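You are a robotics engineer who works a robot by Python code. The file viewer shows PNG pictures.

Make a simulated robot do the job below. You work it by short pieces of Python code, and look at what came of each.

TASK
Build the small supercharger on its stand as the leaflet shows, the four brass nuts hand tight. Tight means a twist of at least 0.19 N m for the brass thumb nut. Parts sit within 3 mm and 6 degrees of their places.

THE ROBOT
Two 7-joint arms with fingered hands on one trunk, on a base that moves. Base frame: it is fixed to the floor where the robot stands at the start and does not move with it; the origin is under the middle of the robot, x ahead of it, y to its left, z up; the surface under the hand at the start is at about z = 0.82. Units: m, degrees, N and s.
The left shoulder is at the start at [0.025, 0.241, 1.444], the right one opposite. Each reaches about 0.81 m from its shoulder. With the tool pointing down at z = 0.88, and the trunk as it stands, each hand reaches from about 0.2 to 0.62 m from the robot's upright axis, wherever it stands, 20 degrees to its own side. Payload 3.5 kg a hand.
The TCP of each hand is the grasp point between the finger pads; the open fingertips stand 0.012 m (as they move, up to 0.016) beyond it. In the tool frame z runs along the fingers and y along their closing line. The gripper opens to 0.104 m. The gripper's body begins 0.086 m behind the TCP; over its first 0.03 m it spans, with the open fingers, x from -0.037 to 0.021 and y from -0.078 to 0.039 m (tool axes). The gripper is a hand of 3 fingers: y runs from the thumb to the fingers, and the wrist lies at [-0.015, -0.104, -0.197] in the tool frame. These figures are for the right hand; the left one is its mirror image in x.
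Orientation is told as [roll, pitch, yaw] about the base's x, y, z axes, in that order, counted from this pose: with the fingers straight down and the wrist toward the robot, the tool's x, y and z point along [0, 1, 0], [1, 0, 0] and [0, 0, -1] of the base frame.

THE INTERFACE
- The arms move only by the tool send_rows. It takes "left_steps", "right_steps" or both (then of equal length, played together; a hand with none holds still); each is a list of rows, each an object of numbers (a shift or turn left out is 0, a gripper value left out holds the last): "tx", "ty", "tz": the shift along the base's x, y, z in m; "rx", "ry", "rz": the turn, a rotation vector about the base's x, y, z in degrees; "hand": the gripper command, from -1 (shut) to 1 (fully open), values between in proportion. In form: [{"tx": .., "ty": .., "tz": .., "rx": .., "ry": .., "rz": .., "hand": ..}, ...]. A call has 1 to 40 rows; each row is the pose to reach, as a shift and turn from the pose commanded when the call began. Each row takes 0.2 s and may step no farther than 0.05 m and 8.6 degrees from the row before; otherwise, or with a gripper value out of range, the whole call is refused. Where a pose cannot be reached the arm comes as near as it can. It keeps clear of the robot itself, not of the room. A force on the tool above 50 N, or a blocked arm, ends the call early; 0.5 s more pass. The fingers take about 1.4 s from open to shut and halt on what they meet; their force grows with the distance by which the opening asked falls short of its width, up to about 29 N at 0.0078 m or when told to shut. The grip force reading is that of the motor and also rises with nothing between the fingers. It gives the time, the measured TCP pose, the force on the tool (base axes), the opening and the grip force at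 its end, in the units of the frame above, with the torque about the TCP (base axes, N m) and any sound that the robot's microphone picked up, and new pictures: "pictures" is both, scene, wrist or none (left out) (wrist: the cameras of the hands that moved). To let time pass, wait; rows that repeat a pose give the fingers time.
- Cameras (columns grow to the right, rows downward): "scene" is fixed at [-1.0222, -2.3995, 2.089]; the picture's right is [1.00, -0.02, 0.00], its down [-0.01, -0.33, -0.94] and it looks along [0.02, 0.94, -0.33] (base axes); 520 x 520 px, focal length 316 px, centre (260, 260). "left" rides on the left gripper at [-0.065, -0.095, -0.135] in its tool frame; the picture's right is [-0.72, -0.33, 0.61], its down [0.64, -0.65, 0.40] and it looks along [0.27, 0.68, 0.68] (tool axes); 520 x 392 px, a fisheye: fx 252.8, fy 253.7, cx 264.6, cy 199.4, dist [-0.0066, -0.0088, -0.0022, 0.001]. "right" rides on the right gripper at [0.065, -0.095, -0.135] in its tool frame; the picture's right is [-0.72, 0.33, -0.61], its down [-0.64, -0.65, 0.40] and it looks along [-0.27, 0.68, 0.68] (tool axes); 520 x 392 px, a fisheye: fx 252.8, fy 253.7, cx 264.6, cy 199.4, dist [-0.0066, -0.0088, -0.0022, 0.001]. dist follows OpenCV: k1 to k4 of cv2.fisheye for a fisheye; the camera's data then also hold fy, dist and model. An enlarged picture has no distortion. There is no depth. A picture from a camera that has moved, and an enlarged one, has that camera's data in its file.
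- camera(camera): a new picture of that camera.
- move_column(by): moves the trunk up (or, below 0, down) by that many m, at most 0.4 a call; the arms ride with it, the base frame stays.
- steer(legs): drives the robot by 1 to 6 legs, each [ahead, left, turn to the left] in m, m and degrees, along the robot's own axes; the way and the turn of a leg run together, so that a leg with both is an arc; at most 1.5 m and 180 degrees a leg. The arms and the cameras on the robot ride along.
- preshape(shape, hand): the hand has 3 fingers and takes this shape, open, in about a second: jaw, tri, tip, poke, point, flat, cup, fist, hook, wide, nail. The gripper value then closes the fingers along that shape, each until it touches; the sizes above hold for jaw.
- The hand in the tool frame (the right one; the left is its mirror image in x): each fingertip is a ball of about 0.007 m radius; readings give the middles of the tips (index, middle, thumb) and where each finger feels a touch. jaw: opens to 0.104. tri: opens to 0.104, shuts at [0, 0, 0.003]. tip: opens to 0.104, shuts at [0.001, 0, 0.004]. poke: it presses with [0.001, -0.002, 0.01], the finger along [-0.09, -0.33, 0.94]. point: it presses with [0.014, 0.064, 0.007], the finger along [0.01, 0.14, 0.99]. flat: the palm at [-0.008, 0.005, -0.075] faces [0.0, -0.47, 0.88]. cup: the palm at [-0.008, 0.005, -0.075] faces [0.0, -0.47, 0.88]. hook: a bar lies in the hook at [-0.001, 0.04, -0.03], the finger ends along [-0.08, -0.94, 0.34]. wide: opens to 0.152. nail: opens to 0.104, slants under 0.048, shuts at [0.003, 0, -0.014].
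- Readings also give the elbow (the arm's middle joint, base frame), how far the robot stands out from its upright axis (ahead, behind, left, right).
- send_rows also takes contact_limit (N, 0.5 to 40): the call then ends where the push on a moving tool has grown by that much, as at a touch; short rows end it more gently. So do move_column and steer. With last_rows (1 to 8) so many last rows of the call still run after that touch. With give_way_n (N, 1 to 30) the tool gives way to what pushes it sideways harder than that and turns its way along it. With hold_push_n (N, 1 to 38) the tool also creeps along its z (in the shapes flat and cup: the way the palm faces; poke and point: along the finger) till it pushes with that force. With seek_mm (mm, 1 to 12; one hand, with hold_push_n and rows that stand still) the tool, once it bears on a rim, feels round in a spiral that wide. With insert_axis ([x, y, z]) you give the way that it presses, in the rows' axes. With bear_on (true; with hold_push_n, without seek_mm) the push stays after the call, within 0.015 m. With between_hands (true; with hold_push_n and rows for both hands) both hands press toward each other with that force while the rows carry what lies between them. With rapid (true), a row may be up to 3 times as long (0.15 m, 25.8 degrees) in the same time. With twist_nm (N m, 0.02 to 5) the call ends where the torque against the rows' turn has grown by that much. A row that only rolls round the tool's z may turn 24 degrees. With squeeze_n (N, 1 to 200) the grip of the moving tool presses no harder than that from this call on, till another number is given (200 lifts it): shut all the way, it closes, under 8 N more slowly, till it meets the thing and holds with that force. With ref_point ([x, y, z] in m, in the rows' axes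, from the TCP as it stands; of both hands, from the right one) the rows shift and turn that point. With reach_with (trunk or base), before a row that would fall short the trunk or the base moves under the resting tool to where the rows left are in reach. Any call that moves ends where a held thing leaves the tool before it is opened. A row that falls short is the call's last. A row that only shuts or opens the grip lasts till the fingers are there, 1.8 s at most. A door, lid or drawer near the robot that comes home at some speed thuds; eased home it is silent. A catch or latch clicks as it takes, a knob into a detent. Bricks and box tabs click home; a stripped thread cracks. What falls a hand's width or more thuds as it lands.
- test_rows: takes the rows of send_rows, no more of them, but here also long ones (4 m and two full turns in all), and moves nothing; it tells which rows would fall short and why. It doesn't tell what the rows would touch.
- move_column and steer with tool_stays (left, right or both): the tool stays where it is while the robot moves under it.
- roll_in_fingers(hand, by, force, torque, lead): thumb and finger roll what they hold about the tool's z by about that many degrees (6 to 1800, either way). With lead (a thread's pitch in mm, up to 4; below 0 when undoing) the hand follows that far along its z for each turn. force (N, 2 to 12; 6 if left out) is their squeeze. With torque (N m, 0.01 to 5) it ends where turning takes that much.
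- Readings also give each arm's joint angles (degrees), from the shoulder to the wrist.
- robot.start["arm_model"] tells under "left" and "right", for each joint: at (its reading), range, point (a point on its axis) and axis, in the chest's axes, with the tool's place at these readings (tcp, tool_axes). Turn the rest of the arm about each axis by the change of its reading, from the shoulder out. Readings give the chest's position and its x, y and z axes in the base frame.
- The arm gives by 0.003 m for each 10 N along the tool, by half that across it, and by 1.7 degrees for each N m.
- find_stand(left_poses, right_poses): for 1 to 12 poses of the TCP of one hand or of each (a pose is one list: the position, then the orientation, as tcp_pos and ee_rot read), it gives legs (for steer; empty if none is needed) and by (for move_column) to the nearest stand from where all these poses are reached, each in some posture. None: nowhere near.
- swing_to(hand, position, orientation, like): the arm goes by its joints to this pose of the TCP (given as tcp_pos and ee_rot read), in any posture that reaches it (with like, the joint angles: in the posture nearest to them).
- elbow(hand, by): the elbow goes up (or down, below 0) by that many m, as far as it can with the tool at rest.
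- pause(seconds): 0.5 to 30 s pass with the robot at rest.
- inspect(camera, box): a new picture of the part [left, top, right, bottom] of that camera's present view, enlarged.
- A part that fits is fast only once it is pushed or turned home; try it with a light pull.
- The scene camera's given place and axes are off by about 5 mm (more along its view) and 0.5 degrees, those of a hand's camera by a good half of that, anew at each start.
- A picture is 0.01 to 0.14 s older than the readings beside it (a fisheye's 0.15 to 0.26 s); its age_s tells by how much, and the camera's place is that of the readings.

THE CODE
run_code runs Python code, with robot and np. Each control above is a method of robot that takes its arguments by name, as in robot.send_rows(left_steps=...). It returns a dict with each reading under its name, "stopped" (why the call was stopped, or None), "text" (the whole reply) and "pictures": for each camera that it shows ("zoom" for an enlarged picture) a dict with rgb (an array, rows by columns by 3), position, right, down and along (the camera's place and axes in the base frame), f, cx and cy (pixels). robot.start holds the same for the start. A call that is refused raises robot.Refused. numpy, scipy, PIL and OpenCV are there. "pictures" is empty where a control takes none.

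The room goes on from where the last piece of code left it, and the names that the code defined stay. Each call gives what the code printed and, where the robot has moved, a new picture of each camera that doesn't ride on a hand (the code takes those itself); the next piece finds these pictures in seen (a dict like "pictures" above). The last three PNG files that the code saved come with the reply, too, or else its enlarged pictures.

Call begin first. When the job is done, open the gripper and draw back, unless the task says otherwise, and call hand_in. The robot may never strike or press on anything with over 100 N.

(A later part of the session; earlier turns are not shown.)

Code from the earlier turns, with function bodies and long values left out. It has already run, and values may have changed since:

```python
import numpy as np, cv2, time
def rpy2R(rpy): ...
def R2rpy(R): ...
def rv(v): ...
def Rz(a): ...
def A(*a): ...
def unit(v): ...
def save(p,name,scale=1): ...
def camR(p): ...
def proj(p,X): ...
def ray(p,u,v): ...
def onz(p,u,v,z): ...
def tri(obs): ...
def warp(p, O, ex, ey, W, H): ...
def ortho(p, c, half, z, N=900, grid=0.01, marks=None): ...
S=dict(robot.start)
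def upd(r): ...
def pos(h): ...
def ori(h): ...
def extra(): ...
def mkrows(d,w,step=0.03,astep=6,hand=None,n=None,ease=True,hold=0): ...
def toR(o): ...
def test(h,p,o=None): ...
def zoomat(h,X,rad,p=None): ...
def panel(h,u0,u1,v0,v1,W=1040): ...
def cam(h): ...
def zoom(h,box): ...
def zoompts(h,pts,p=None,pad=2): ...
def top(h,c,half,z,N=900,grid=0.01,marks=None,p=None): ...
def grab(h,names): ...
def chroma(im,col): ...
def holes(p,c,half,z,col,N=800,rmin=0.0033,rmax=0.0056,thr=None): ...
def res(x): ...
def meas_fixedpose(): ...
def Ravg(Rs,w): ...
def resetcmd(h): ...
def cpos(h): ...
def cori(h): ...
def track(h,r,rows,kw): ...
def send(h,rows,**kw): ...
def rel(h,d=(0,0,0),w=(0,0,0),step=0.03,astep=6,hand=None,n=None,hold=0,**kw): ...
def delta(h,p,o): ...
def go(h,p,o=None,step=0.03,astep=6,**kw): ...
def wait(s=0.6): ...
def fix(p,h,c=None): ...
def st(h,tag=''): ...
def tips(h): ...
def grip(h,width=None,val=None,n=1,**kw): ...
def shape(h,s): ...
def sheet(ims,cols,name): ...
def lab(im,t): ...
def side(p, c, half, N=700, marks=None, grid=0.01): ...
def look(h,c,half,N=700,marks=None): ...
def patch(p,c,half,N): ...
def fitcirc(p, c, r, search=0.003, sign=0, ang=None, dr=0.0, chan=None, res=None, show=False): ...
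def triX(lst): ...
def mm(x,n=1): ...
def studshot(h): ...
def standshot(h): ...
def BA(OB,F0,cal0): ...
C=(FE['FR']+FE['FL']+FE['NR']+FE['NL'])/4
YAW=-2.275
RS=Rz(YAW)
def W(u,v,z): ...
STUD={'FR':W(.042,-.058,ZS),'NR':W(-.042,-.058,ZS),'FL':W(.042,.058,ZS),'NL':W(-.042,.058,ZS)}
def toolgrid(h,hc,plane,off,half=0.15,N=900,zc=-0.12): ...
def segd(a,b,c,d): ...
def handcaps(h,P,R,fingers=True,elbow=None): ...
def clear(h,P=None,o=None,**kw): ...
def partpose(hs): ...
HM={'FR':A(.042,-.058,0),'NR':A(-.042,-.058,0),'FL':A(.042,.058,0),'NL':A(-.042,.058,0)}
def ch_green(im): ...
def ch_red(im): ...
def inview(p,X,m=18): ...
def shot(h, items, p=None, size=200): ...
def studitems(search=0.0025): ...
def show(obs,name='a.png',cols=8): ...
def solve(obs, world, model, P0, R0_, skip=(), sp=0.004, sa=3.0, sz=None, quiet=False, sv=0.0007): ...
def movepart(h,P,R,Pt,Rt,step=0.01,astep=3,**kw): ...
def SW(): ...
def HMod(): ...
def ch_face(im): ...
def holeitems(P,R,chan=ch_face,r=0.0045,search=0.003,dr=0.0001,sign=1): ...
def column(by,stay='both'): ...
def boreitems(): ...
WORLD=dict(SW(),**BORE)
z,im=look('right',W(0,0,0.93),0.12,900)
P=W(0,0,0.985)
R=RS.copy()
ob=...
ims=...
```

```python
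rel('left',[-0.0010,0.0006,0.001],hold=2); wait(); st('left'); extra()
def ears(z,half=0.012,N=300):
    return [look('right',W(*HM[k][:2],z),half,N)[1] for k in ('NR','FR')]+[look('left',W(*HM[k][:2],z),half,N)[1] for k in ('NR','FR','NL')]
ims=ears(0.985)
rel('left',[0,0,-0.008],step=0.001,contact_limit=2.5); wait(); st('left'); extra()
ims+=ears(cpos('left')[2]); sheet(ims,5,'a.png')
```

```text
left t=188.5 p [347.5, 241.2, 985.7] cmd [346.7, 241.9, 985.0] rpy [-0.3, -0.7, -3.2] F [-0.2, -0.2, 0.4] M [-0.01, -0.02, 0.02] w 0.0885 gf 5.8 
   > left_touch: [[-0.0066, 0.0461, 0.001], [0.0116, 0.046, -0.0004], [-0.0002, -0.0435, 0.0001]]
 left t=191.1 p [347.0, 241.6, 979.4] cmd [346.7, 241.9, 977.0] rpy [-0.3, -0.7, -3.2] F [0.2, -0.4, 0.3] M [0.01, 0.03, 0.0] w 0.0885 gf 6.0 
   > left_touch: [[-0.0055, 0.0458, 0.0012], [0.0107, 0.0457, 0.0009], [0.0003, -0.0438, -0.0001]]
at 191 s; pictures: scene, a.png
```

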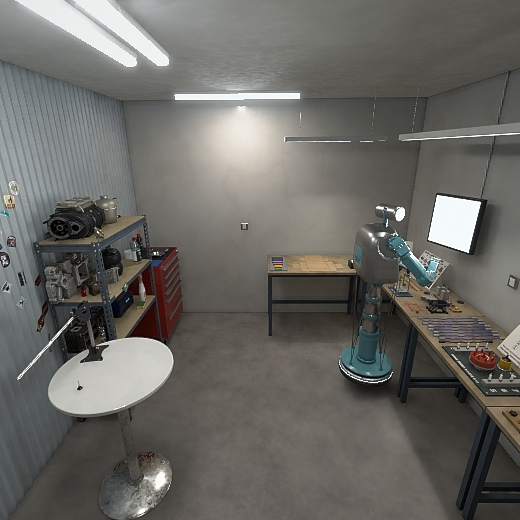

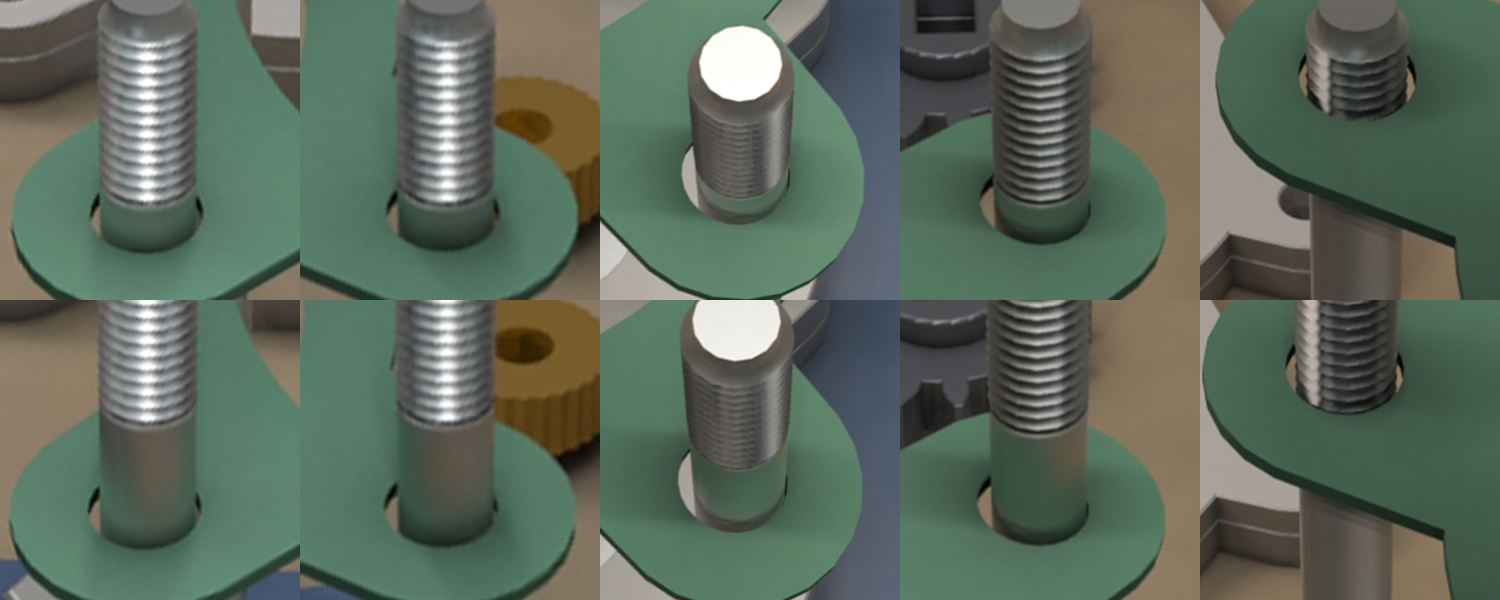

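```python
def touchz(h):
    t=np.array(S.get(h+'_touch',[])) if (h+'_touch') in S['text'] else np.zeros((0,3))
    return t
for k in range(4):
    rel('left',[0,0,-0.015],step=0.003,contact_limit=2.5); st('left'); t=touchz('left'); print(mm(t))
    if S['stopped'] or len(t)<3 or t[:,2].mean()<-0.003: break
wait(); z,im=look('right',W(0,0,0.93),0.1,900); save(im,'b.png')
```

```text
left t=192.6 p [346.5, 241.1, 963.2] cmd [346.6, 241.5, 962.6] rpy [-0.3, -0.7, -3.2] F [-0.1, -1.5, 0.1] M [0.0, -0.01, 0.03] w 0.0885 gf 5.7 
[[-6.0, 46.1, 1.9], [10.7, 47.1, 0.3], [0.4, -42.7, 0.3]]
 left t=193.9 p [346.4, 240.7, 947.9] cmd [346.5, 241.2, 947.7] rpy [-0.3, -0.7, -3.2] F [0.1, -0.3, 0.9] M [0.0, 0.01, 0.01] w 0.0885 gf 6.2 
[[-6.4, 45.7, 1.1], [11.5, 45.6, -0.3], [-0.3, -42.4, 0.9]]
 left t=195.3 p [346.9, 241.2, 933.2] cmd [346.6, 241.2, 932.8] rpy [-0.4, -0.7, -3.3] F [1.2, -0.7, 0.4] M [0.0, -0.01, -0.05] w 0.0884 gf 6.2 
[[-6.7, 45.7, 1.8], [11.2, 45.7, -0.5], [0.2, -44.1, -0.1]]
 left t=196.7 p [347.4, 240.4, 916.9] cmd [346.8, 241.1, 917.6] rpy [-0.3, -0.6, -3.2] F [1.3, -0.7, 0.3] M [-0.03, 0.05, -0.04] w 0.0883 gf 5.8 
[[-4.5, 46.7, 0.6], [10.1, 46.1, 0.1], [0.7, -43.2, -0.2]]
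at 197 s; pictures: scene, b.png
```

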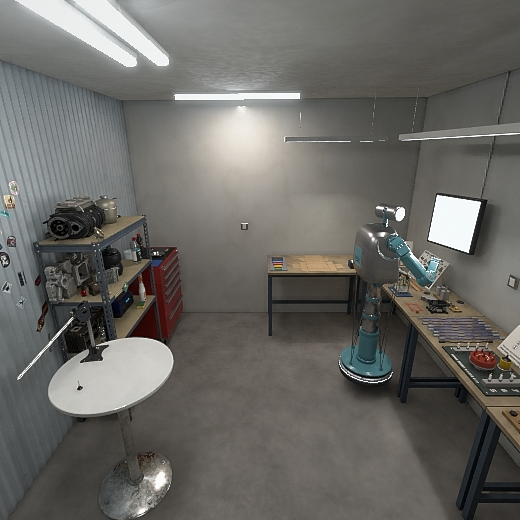

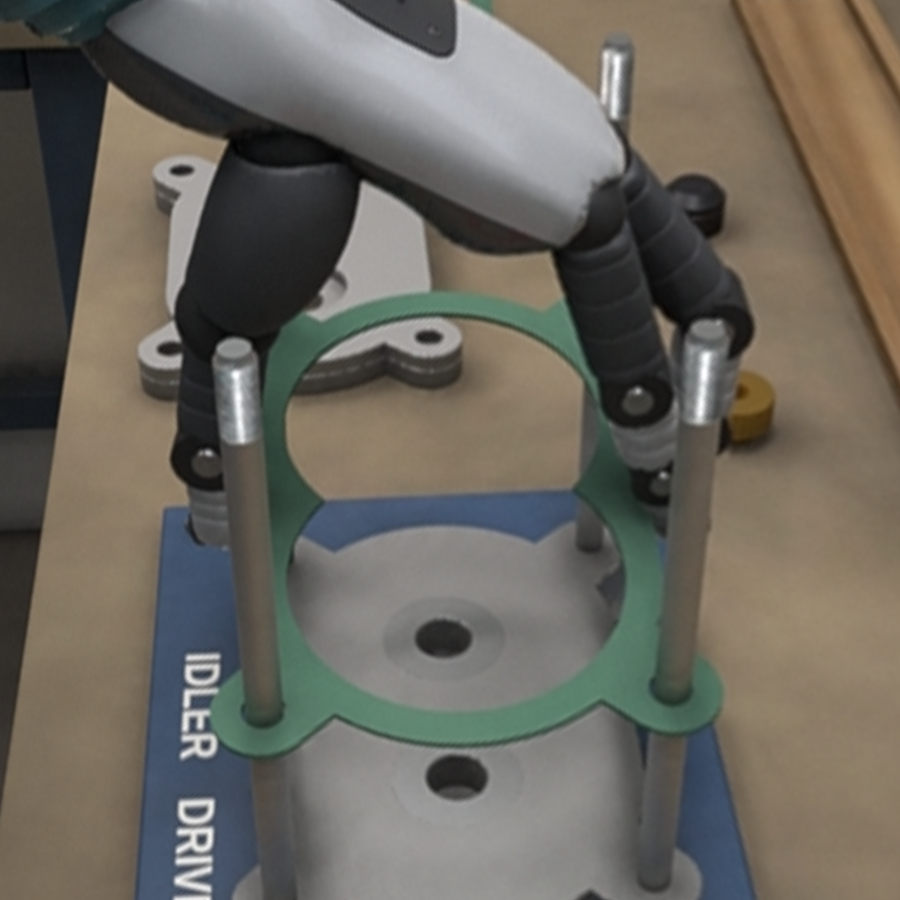

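```python
for k in range(3):
    rel('left',[0,0,-0.016],step=0.003,contact_limit=2.5); st('left'); t=touchz('left'); print(mm(t),clear('left'))
    if S['stopped'] or len(t)<3 or t[:,2].mean()<-0.003: break
if not S['stopped']:
    rel('left',[0,0,0.8515-cpos('left')[2]],step=0.002,contact_limit=2.5); st('left'); print(mm(touchz('left')),clear('left'))
wait(); z,im=look('right',W(0,0,0.90),0.12,900); save(im,'b.png'); sheet(ears(0.852),5,'a.png')
```

```text
left t=198.8 p [346.5, 239.9, 901.2] cmd [346.7, 240.9, 901.6] rpy [-0.4, -0.7, -3.2] F [-0.2, 0.6, 0.3] M [-0.01, -0.03, 0.0] w 0.0868 gf 5.8 
[[-6.0, 46.3, 0.1], [11.7, 45.8, -0.9], [0.3, -43.5, -0.2]] [(17, 'palm', 'NL'), (22, 'flange', 'NL'), (22, 'palm', 'FL')]
 left t=200.4 p [348.3, 241.3, 885.8] cmd [347.0, 240.9, 885.6] rpy [-0.4, -0.6, -3.2] F [0.5, -0.7, -0.9] M [0.02, 0.04, -0.01] w 0.0869 gf 6.4 
[[-5.9, 45.6, -0.2], [11.5, 45.7, -0.8], [0.6, -42.6, 0.8]] [(13, 'flange', 'NL'), (15, 'palm', 'NL'), (22, 'palm', 'FL')]
 left t=202.1 p [346.9, 241.2, 869.6] cmd [347.0, 241.0, 869.6] rpy [-0.4, -0.7, -3.2] F [0.2, -0.2, -0.2] M [0.0, 0.02, 0.05] w 0.0874 gf 5.6 
[[-6.5, 46.2, 0.2], [9.9, 46.3, -0.7], [-0.1, -43.6, 0.3]] [(7, 'flange', 'NL'), (15, 'palm', 'NL'), (22, 'palm', 'FL')]
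 left t=204.4 p [347.2, 240.5, 858.1] cmd [347.2, 240.5, 858.1] rpy [-0.3, -0.8, -3.3] F [0.8, 0.0, 1.1] M [0.01, -0.02, -0.02] w 0.0874 gf 5.7 STOP:stopped in row 9 (left hand): the force on the tool changed by as much as was asked; the commanded pose now lies on the row's line, as far along as the tool got
[[-6.1, 45.2, -0.5], [9.9, 45.2, 3.5], [0.4, -42.4, 0.1]] [(7, 'flange', 'NL'), (15, 'palm', 'NL'), (22, 'palm', 'FL')]
at 205 s; pictures: scene, b.png, a.png
```

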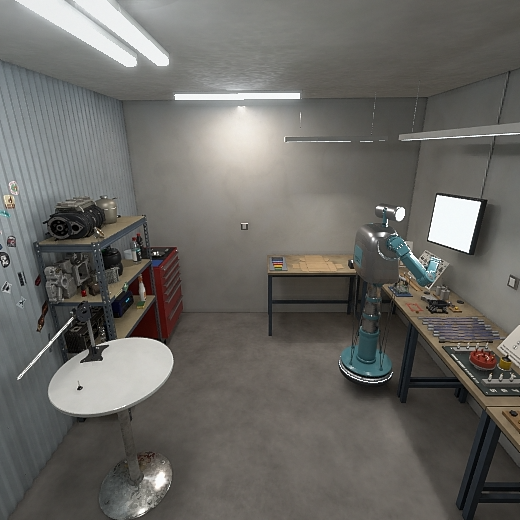

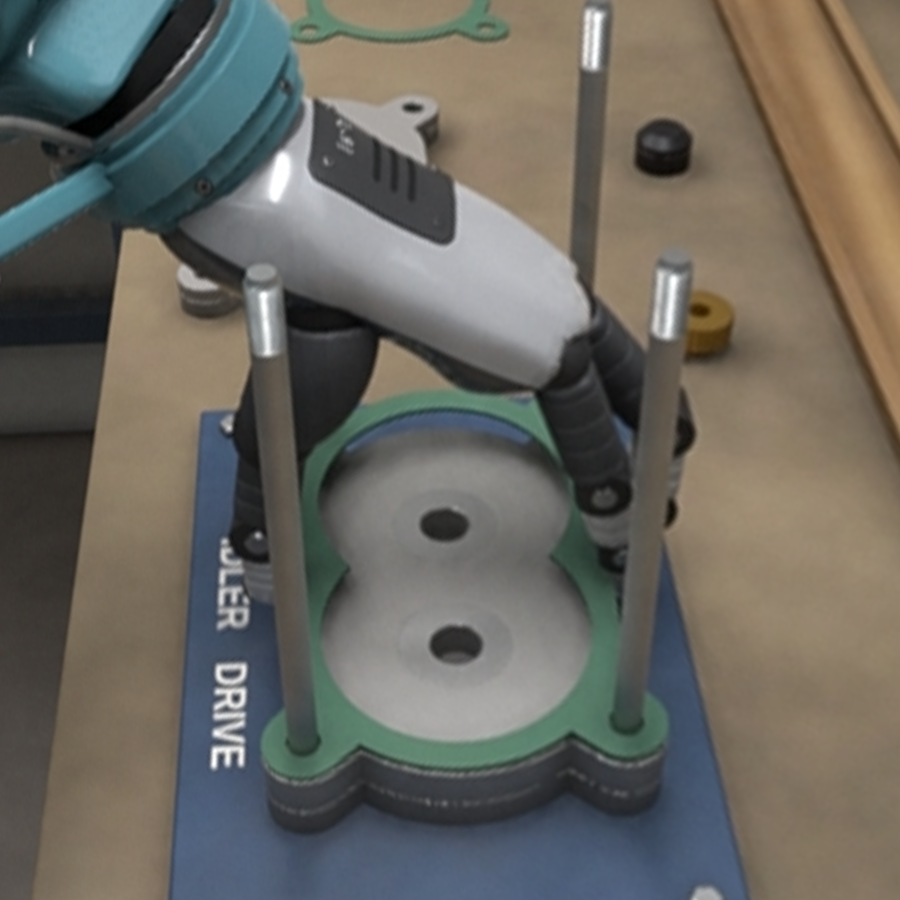

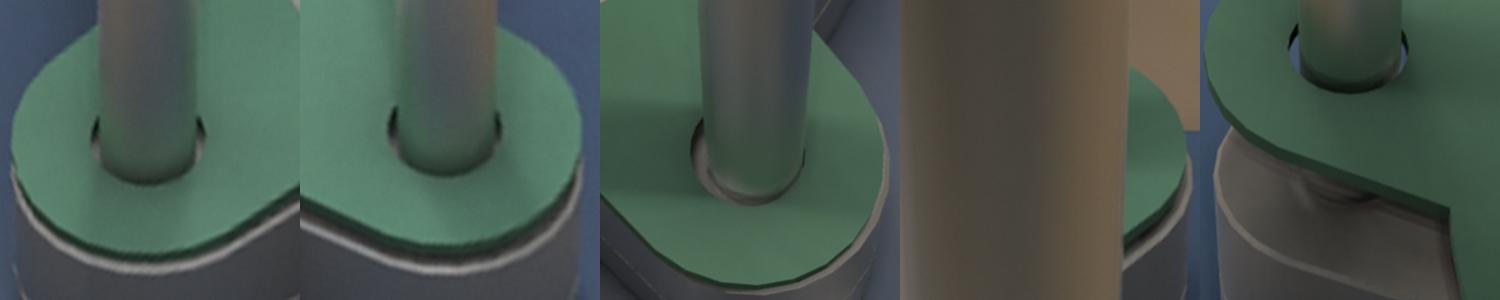

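```python
rel('left',[0,0,-0.004],step=0.001,contact_limit=3); st('left')
grip('left',0.100,n=3); wait(); st('left'); extra()
rel('left',[0,0,0.03],step=0.005,contact_limit=4); st('left')
go('left',W(0,-0.001,1.04),[0,0,YAW],step=0.02); wait()
z,im=look('right',W(0,0,0.86),0.09,800); save(im,'b.png'); sheet(ears(0.852),5,'a.png')
```

```text
left t=206.4 p [348.3, 240.7, 856.1] cmd [348.3, 240.7, 856.1] rpy [-0.3, -0.7, -3.2] F [1.1, -1.0, 1.8] M [0.03, -0.04, 0.03] w 0.0868 gf 5.5 STOP:stopped in row 4 (left hand): the force on the tool changed by as much as was asked; the commanded pose now lies on the row's line, as far along as the tool got
 left t=208.6 p [346.9, 241.3, 855.9] cmd [348.3, 240.7, 856.1] rpy [-0.3, -0.6, -3.2] F [0.0, -0.2, 0.3] M [-0.04, 0.02, -0.03] w 0.0972 gf 0.1 
 left t=210.3 p [346.3, 241.1, 886.7] cmd [347.3, 240.9, 886.4] rpy [-0.3, -0.6, -3.2] F [0.0, -0.2, -0.7] M [-0.01, 0.03, -0.01] w 0.0972 gf 0.0
at 213 s; pictures: scene, b.png, a.png
```

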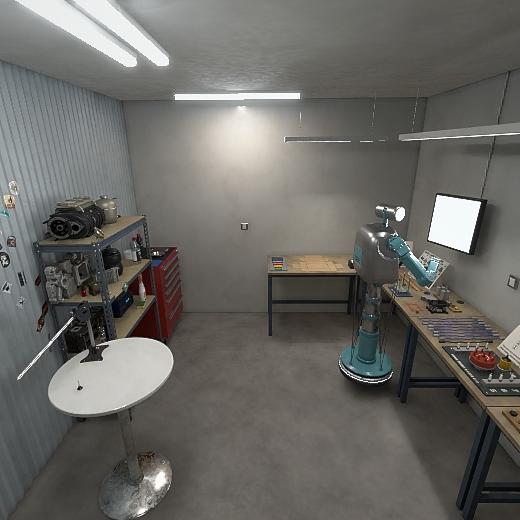

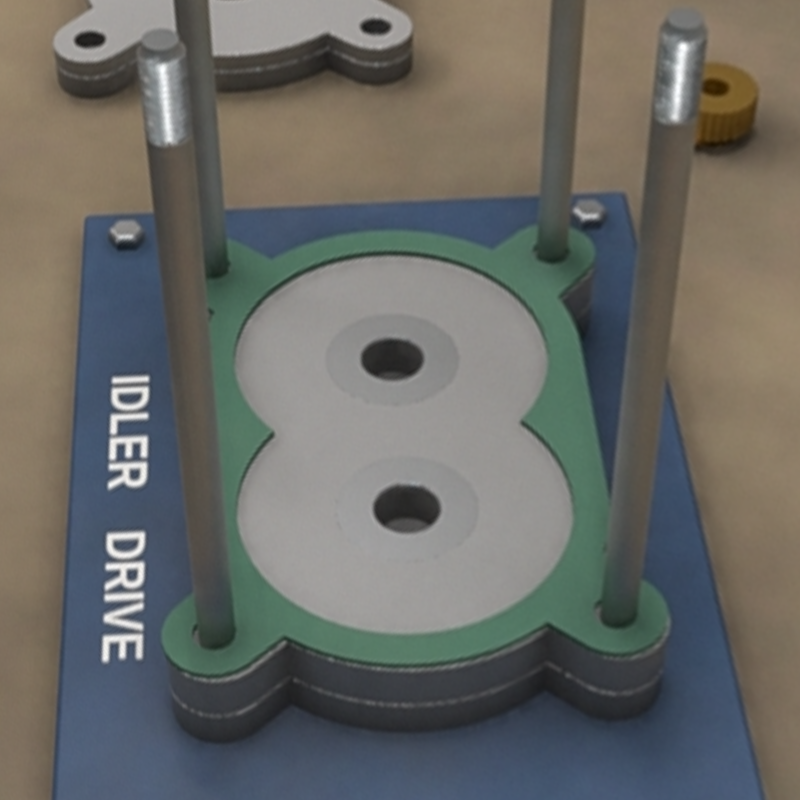

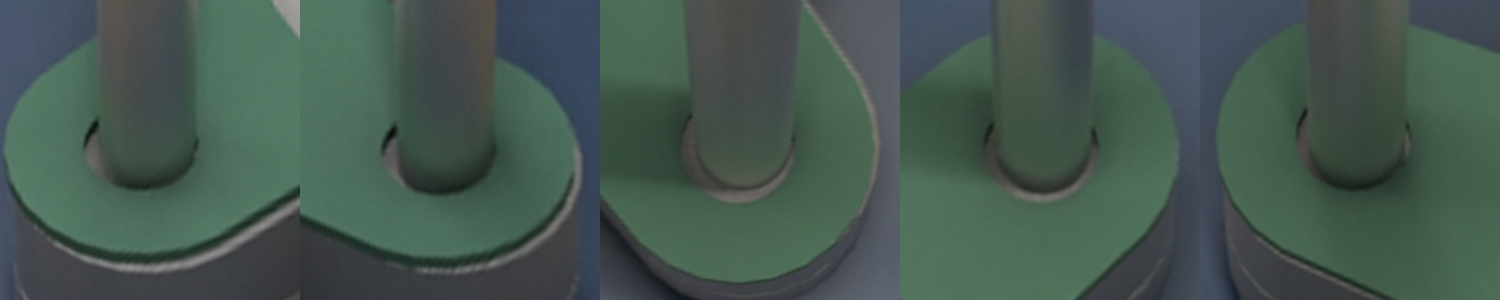

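```python
go('left',[0.36,0.46,1.12],[0,10,-40])
ims=[]; hob=[]
HP=A(0.497,-0.132,0.884); HR=Rz(90-3)
def chl(im): return np.log(im.astype(np.float32).mean(-1)+10)*100
for p_,o_ in (([0.50,-0.10,1.05],[0,10,85]),([0.48,-0.22,1.03],[0,15,10]),([0.50,0.06,1.06],[0,10,0]),([0.52,-0.2,1.0],[0,-10,80])):
    print(test('right',p_,o_)[:100]); go('right',p_,o_); wait()
    z,im=look('right',HP-A(0,0,0.03),0.09,600); ims.append(im)
    z,im=top('right',HP,0.085,HP[2],600); ims.append(im); hob.append(z)
sheet(ims[0::2],2,'a.png'); sheet(ims[1::2],2,'b.png')
```

```text
every row is in reach
right fingertips at the last pose, as now bent (base frame): [[0.499, -0.043, 
every row is in reach
right fingertips at the last pose, as now bent (base frame): [[0.534, -0.205, 
every row is in reach
right fingertips at the last pose, as now bent (base frame): [[0.557, 0.066, 1
every row is in reach
right fingertips at the last pose, as now bent (base frame): [[0.525, -0.142,
at 228 s; pictures: scene, a.png, b.png
```

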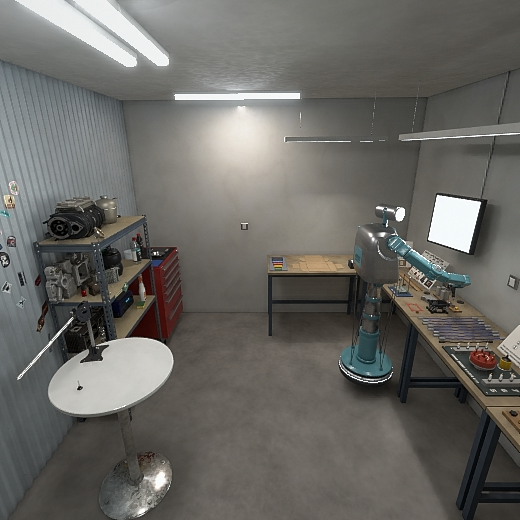

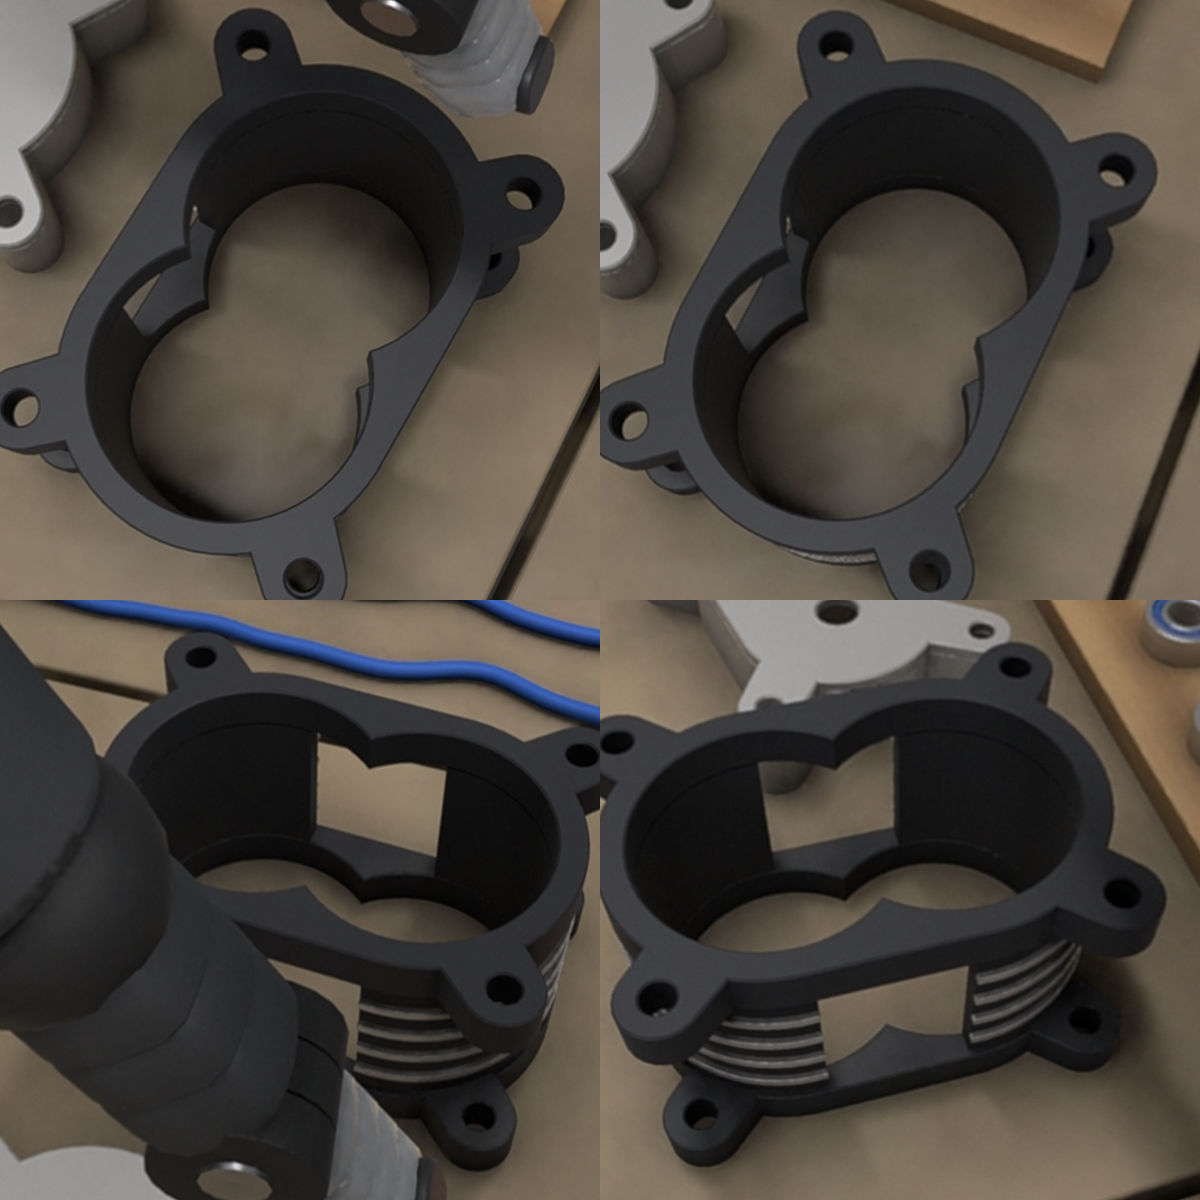

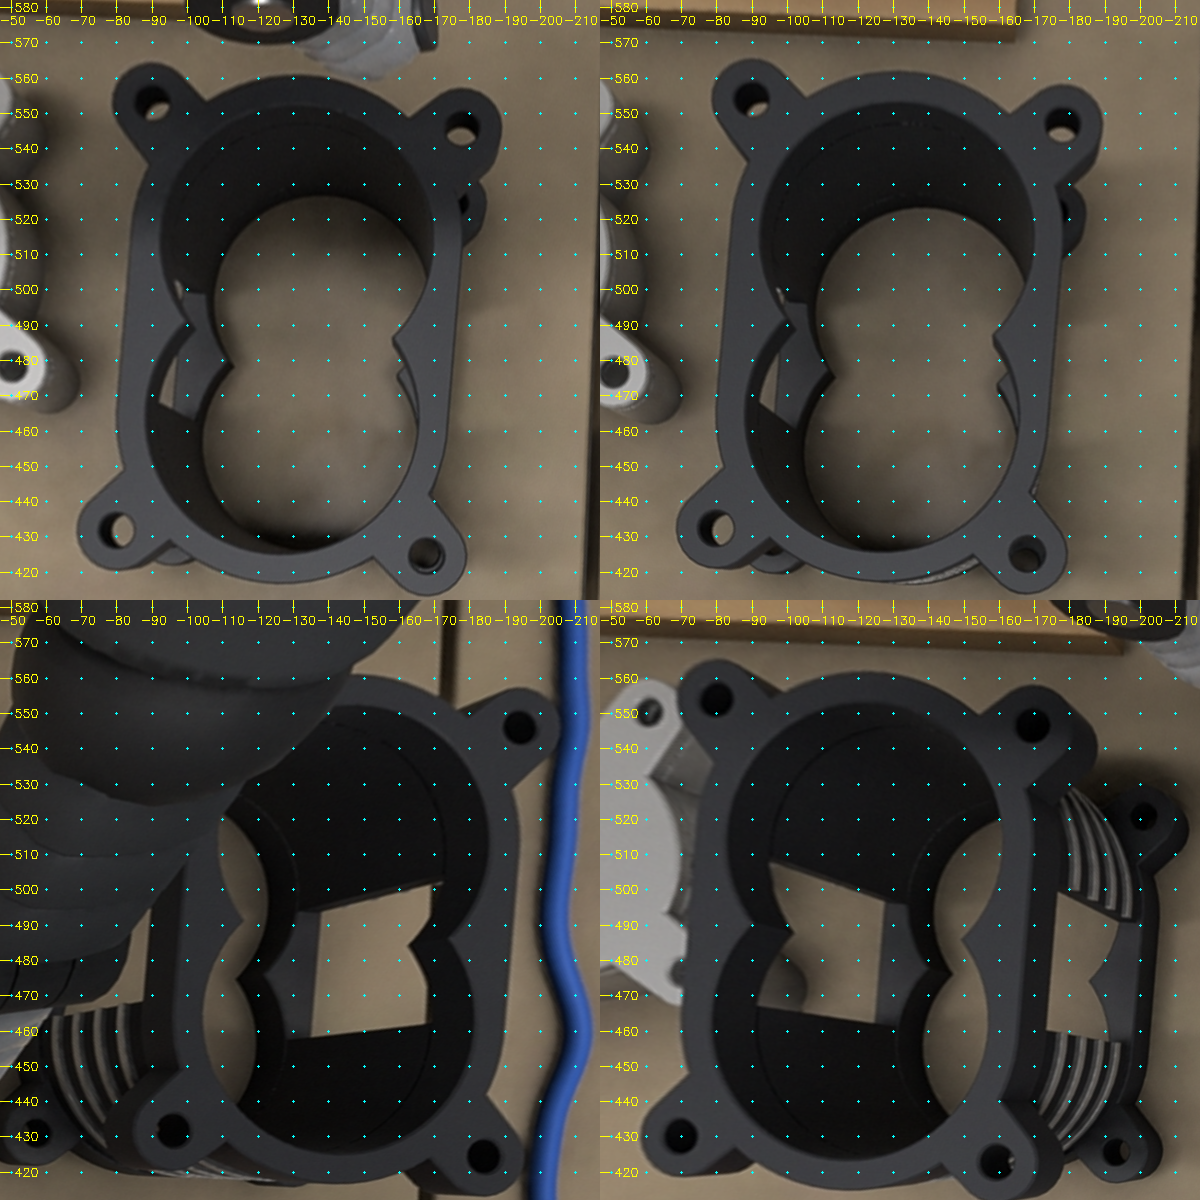

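```python
def fromortho(p,c,half,N,i,j): s=2*half/N; return (p,A(c[0]+half-j*s,c[1]+half-i*s,c[2]))
pix={0:[(152,102),(463,128),(116,528),(426,555)],1:[(152,98),(463,124),(116,527),(427,553)],2:[None,(520,127),(173,532),(484,556)],3:[(117,100),(433,125),(81,537),(398,562)]}
hs=[triX([fromortho(hob[v],HP,0.085,600,*pix[v][k]) for v in pix if pix[v][k]])[0] for k in range(4)]
print(mm(hs)); HP,hy,e=partpose(hs); print(mm(HP),hy,e)
HR=Rz(hy)
ob=[]
for v,z in enumerate(hob):
    for it in holeitems(HP,HR):
        Y,rr,sc,vis=fitcirc(z,it[1],0.0046,0.002,1,None,0.0003,ch_face)
        ob.append(dict(name=it[0],h='right',p=z,Y=Y,r=rr,sc=sc,uv=proj(z,Y),vis=lab(cv2.resize(vis,(200,200)),'%.1f %.2f'%(sc,rr*1000)),t=v))
show(ob)
HP,HR=solve([o for o in ob if o['sc']>2],{},HMod(),HP,HR)
print(robot.find_stand(right_poses=[[HP[0],HP[1],0.897,0,0,hy],[C[0],C[1],1.1,0,0,YAW],[C[0],C[1],0.925,0,0,YAW]])['text'])
print(test('right',[HP[0],HP[1],0.897],[0,0,hy]))
```

```text
[[547.3, -93.5, 898.0], [539.8, -178.0, 899.8], [431.3, -84.7, 899.8], [424.5, -168.3, 899.6]]
[485.7, -131.1, 899.3] 85.35209147828823 0.0005205861915790894
  res {'r:hFR': 0.4, 'r:hNR': 0.3, 'r:hFL': 0.5, 'r:hNL': 0.2}
  view err [('right', [-0.3, -0.5, 0.1]), ('right', [-0.1, -0.5, -0.1]), ('right', [-0.1, 0.5, -0.3]), ('right', [0.6, 0.5, 0.2])]
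  part [485.6, -131.15, 899.72] rot [2.200e-01 8.000e-02 8.525e+01] sd [0.39, 0.42, 0.45] [0.19 0.17 0.08]
legs: [[0.075, 0.075, 0.0]]
by: -0.1
every row is in reach
right fingertips at the last pose, as now bent (base frame): [[0.485, -0.073, 0.894], [0.502, -0.074, 0.893], [0.481, -0.19, 0.895]]
at 228 s; pictures: scene, a.png
```

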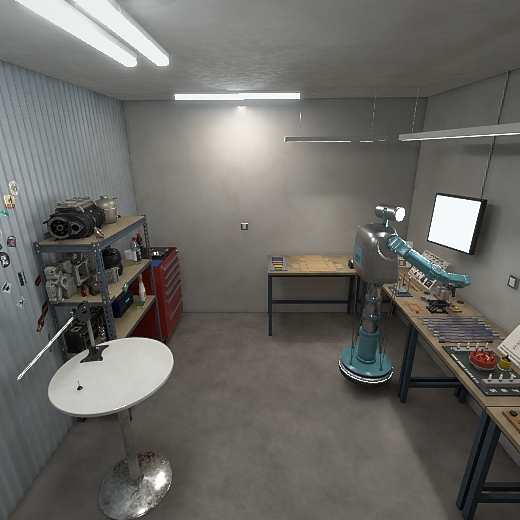

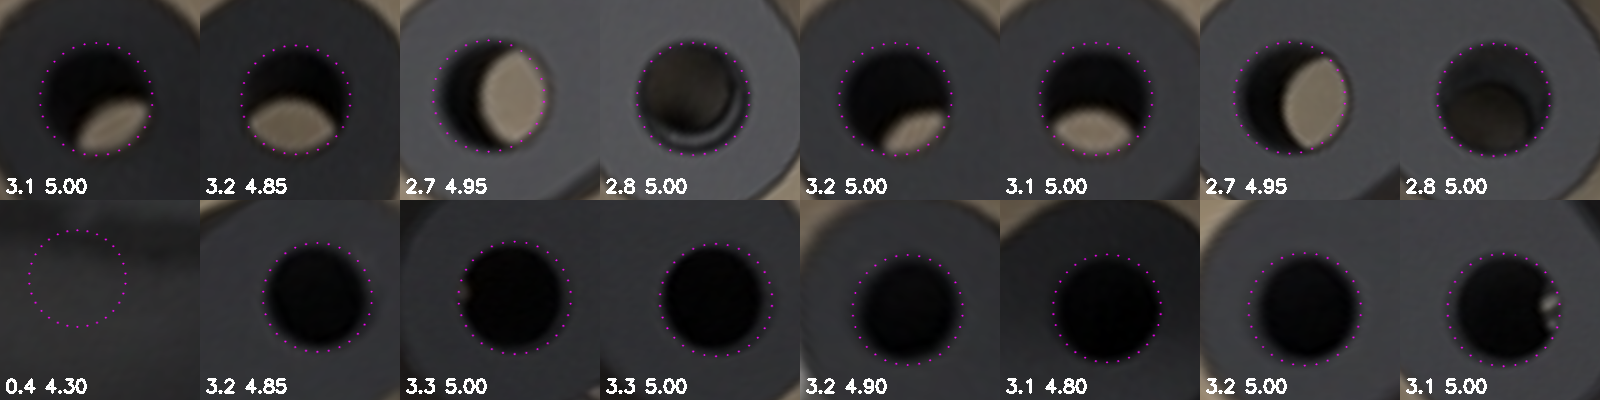

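```python
def testpath(h,wps,shift=(0,0,0),full=False):
    rows=[]
    for p_,o_ in wps:
        d,w=delta(h,np.array(p_)-np.array(shift),o_); rows.append(dict(zip(('tx','ty','tz','rx','ry','rz'),map(float,list(d)+list(w)))))
    t=robot.test_rows(**{h+'_steps':rows})['text']; return t if full else t.split('\n')[0][:330]
wps=[([HP[0],HP[1],1.0],[0,0,85]),([HP[0],HP[1],0.898],[0,0,85]),([HP[0],HP[1],1.11],[0,0,85]),([0.42,0.05,1.11],[0,0,40]),([C[0],C[1],1.11],[0,0,YAW]),([C[0],C[1],1.0],[0,0,YAW]),([C[0],C[1],0.925],[0,0,YAW])]
for sh in ([0,0.08,0],[0,0.12,0],[0,0.16,0],[0,0.2,0],[0,0.16,-0.06],[-0.04,0.16,-0.06],[0,0.24,-0.06]):
    print(sh,testpath('right',wps,sh))
z=robot.inspect(camera='scene',box=[310,200,470,420]); save(z['pictures']['zoom'],'z.png',2)
```

```text
[0, 0.08, 0] right hand would fall short: row 7 (row 7: the arm would meet the robot's body; short by 0.028 m and 0.0 degrees; the last pose is in reach with the trunk moved by -0.05 m; with reach_with the robot looks for a place from which the rows are in reach)
[0, 0.12, 0] every row is in reach
[0, 0.16, 0] right hand would fall short: row 2 (row 2: the arm is stretched; short by 0.015 m and 0.0 degrees; another posture of the arm reaches the last pose; with reach_with the robot looks for a place from which the rows are in reach)
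[0, 0.2, 0] right hand would fall short: row 2 (row 2: the arm is stretched; short by 0.039 m and 0.0 degrees; another posture of the arm reaches the last pose; with reach_with the robot looks for a place from which the rows are in reach)
[0, 0.16, -0.06] every row is in reach
[-0.04, 0.16, -0.06] right hand would fall short: row 2 (row 2: the arm is stretched; short by 0.026 m and 0.0 degrees; another posture of the arm reaches the last pose; with reach_with the robot looks for a place from which the rows are in reach)
[0, 0.24, -0.06] right hand would fall short: row 2 (row 2: the arm is stretched; short by 0.01 m and 0.0 degrees; another posture of the arm reaches the last pose; with reach_with the robot looks for a place from which the rows are in reach)
at 228 s; pictures: scene, z.png
```

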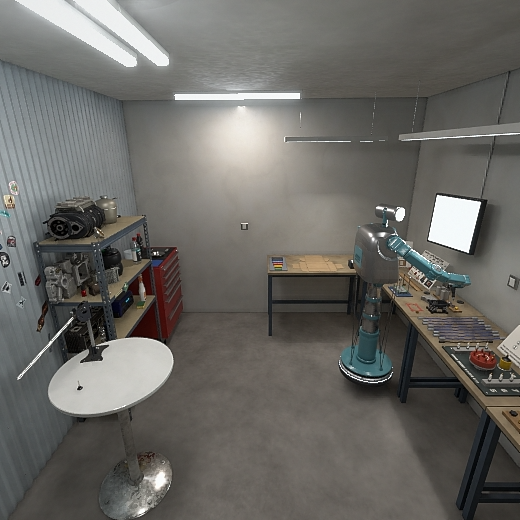

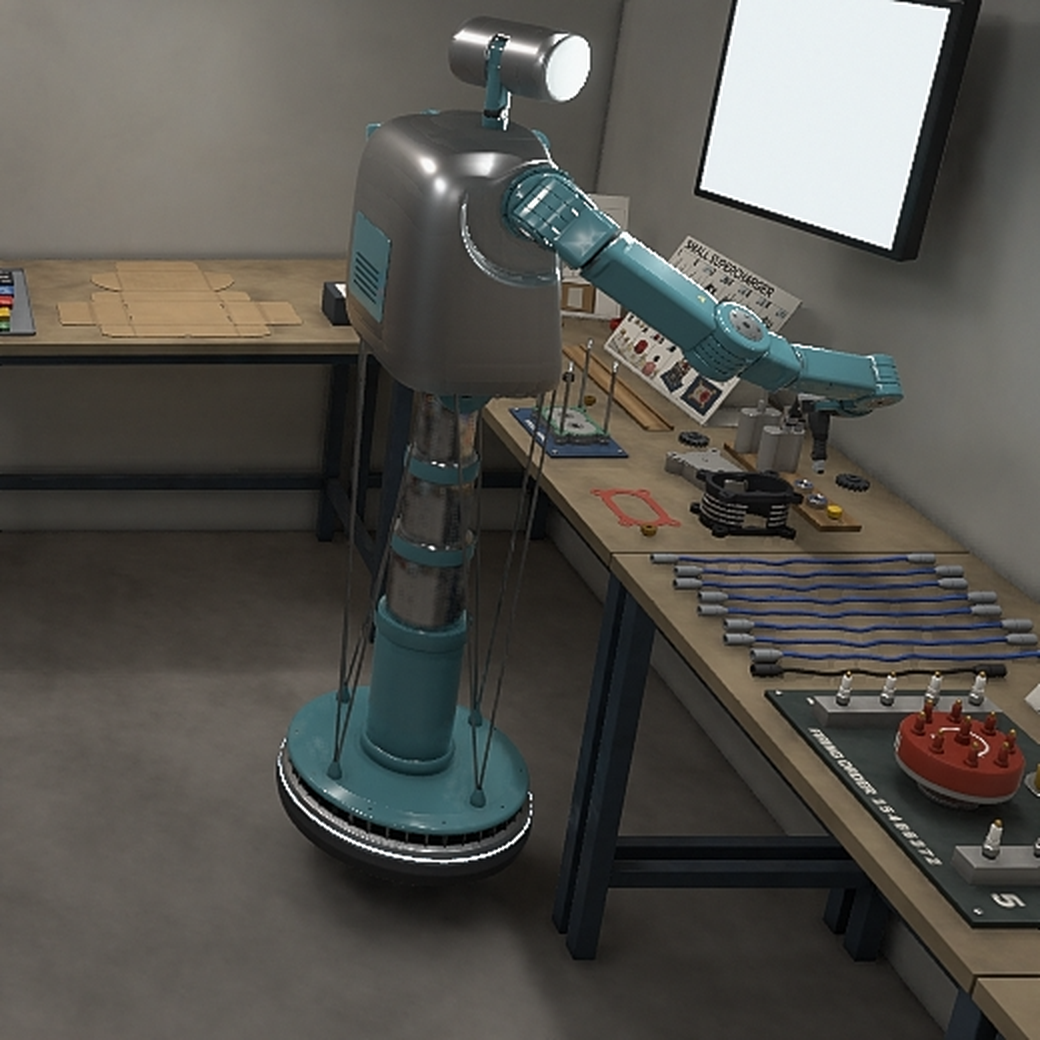

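```python
hy=85.25
go('right',[HP[0],HP[1],0.96],[0,0,hy]); wait()
ob=shot('right',holeitems(HP,Rz(hy),r=0.0049)); P,R=solve([o for o in ob if o['sc']>2],{},HMod(),HP,Rz(hy),sa=(0.1,0.1,2),sz=0.0003)
go('right',[HP[0],HP[1],0.915],step=0.015); go('right',[HP[0],HP[1],0.8985],step=0.004,contact_limit=4); wait(); st('right'); tips('right')
def tipmarks(h): return [list((cpos(h)+cori(h)@np.array(t))[:2])+[0.007] for t in S[h+'_fingertips']]
z,im=top('right',HP,0.08,0.896,marks=tipmarks('right')); save(im,'a.png')
z=robot.inspect(camera='scene',box=[412,282,462,322]); save(z['pictures']['zoom'],'z.png',2)
```

```text
res {'r:hNR': 0.5, 'r:hFL': 0.4, 'r:hNL': 0.5}
  view err [('right', [0.0, 0.0, 0.3])]
  part [485.55, -131.21, 899.67] rot [ 2.00e-02 -2.00e-02  8.53e+01] sd [0.71, 0.71, 0.28] [0.1  0.1  0.15]
!! go right err [-0.0002  0.0008 -0.0144] [0. 0. 0.] stopped in row 3 (right hand): the force on the tool changed by as much as was asked; the commanded pose now lies on the row's line, as far along as the tool got
   > right_touch: [-, [-0.008, 0.0628, 0.0114], -]
   > right joints allow a turn about the tool's z of: [30.0, -10.0]
   > stopped in row 3 (right hand): the force on the tool changed by as much as was asked; the commanded pose now lies on the row's line, as far along as the tool got
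 right t=232.2 p [485.8, -132.0, 912.9] cmd [485.8, -131.9, 912.9] rpy [-0.1, -0.1, 85.1] F [0.0, 0.2, 0.2] M [0.02, -0.01, 0.03] w 0.104 gf 0.1 
   tips [[6.2, 57.6, 4.0], [-11.4, 59.7, 4.2], [-0.2, -58.5, 2.2]]
at 232 s; pictures: scene, a.png, z.png
```

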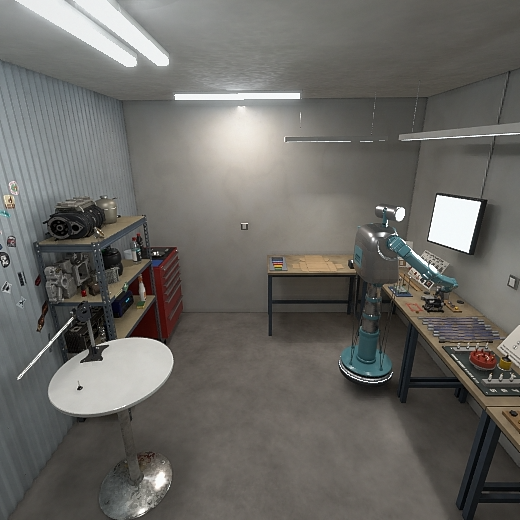

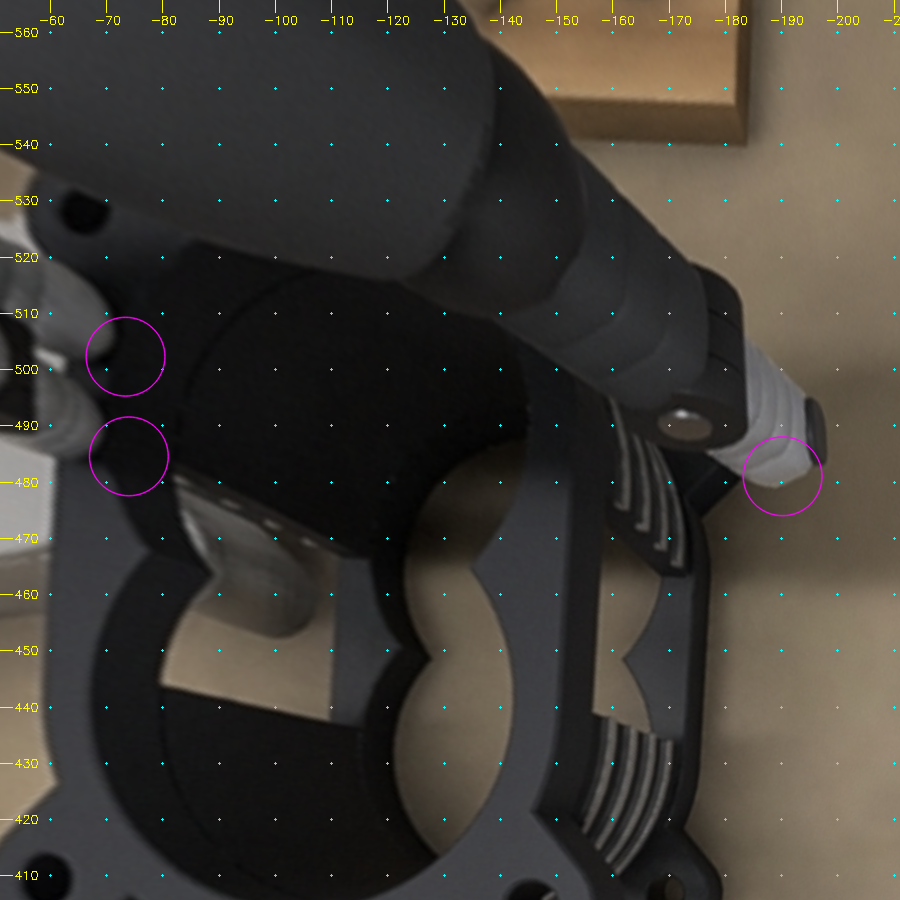

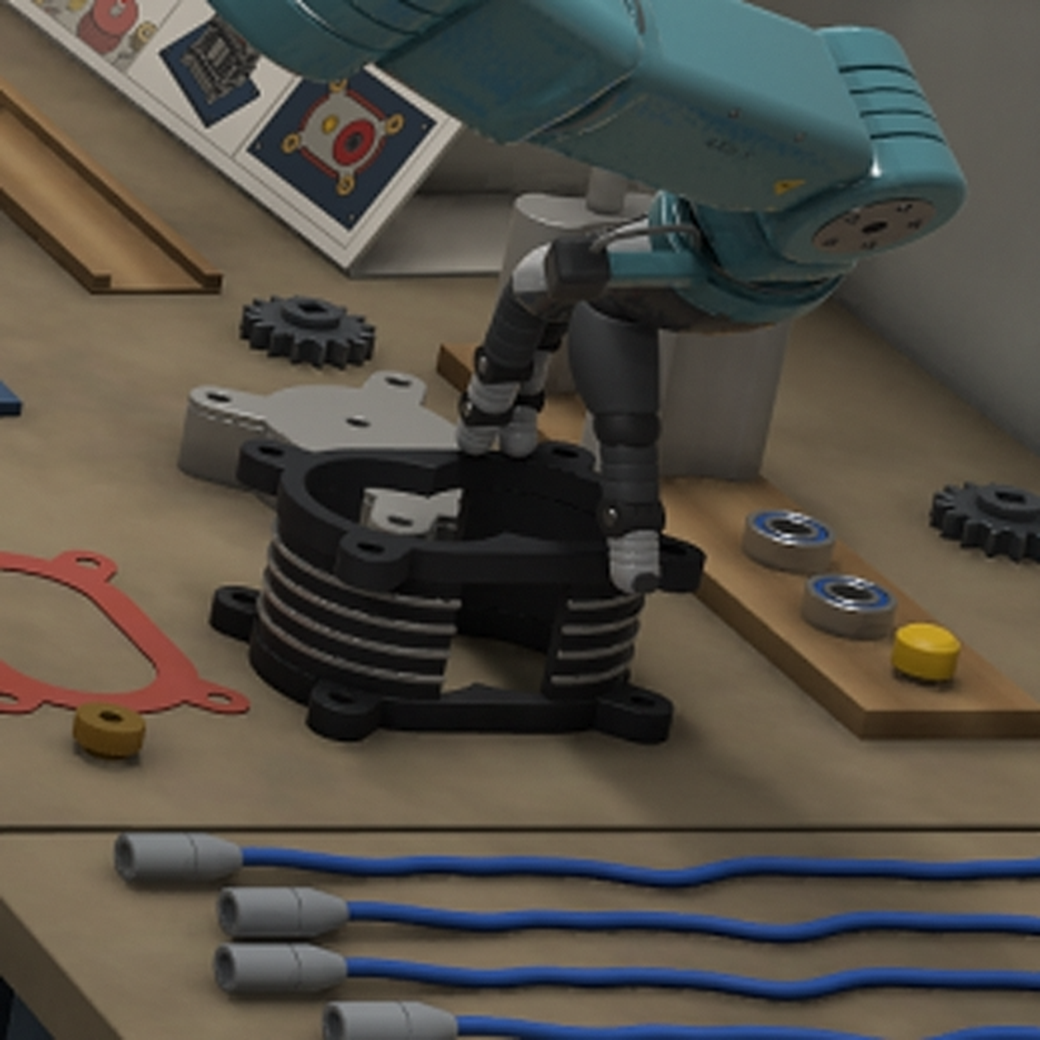

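```python
print(S['right_joint angles'],S['right_elbow'],S['robot x, y, heading'],S['chest position'])
for k in range(4):
    rel('right',[0,0,0.012],step=0.004); print(mm(pos('right')),S['right_ee_rot'],S['right_joint angles'],S['chest position']); extra()
wait()
z,im=top('right',[0.48,-0.06],0.13,0.8997,marks=[HP[:2]]); save(im,'a.png')
```

```text
[48.4, 18.0, -64.3, 41.9, 95.6, -55.7, -83.6] [0.2506, -0.3112, 1.2332] [0.0008, 0.0056, -0.0] [0.0065, 0.0005, 1.4238]
[485.8, -131.5, 923.6] [-0.1, 0.0, 85.2] [48.5, 20.3, -64.7, 47.1, 94.5, -55.9, -79.7] [0.0065, 0.0005, 1.4238]
   > right joints allow a turn about the tool's z of: [170.0, -10.0]
[485.3, -132.4, 935.8] [-0.2, 0.0, 85.1] [48.9, 21.9, -64.9, 50.7, 93.7, -56.3, -76.9] [0.0066, 0.0005, 1.4238]
   > right joints allow a turn about the tool's z of: [180.0, -20.0]
[486.8, -132.4, 946.8] [-0.2, -0.1, 85.1] [49.4, 23.6, -64.9, 54.3, 93.0, -57.0, -74.1] [0.0066, 0.0006, 1.4238]
   > right joints allow a turn about the tool's z of: [180.0, -20.0]
[486.5, -131.1, 957.8] [-0.1, -0.1, 85.1] [49.9, 24.8, -65.0, 57.2, 92.3, -57.6, -71.6] [0.0066, 0.0005, 1.4238]
   > right joints allow a turn about the tool's z of: [190.0, -30.0]
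at 237 s; pictures: scene, a.png
```

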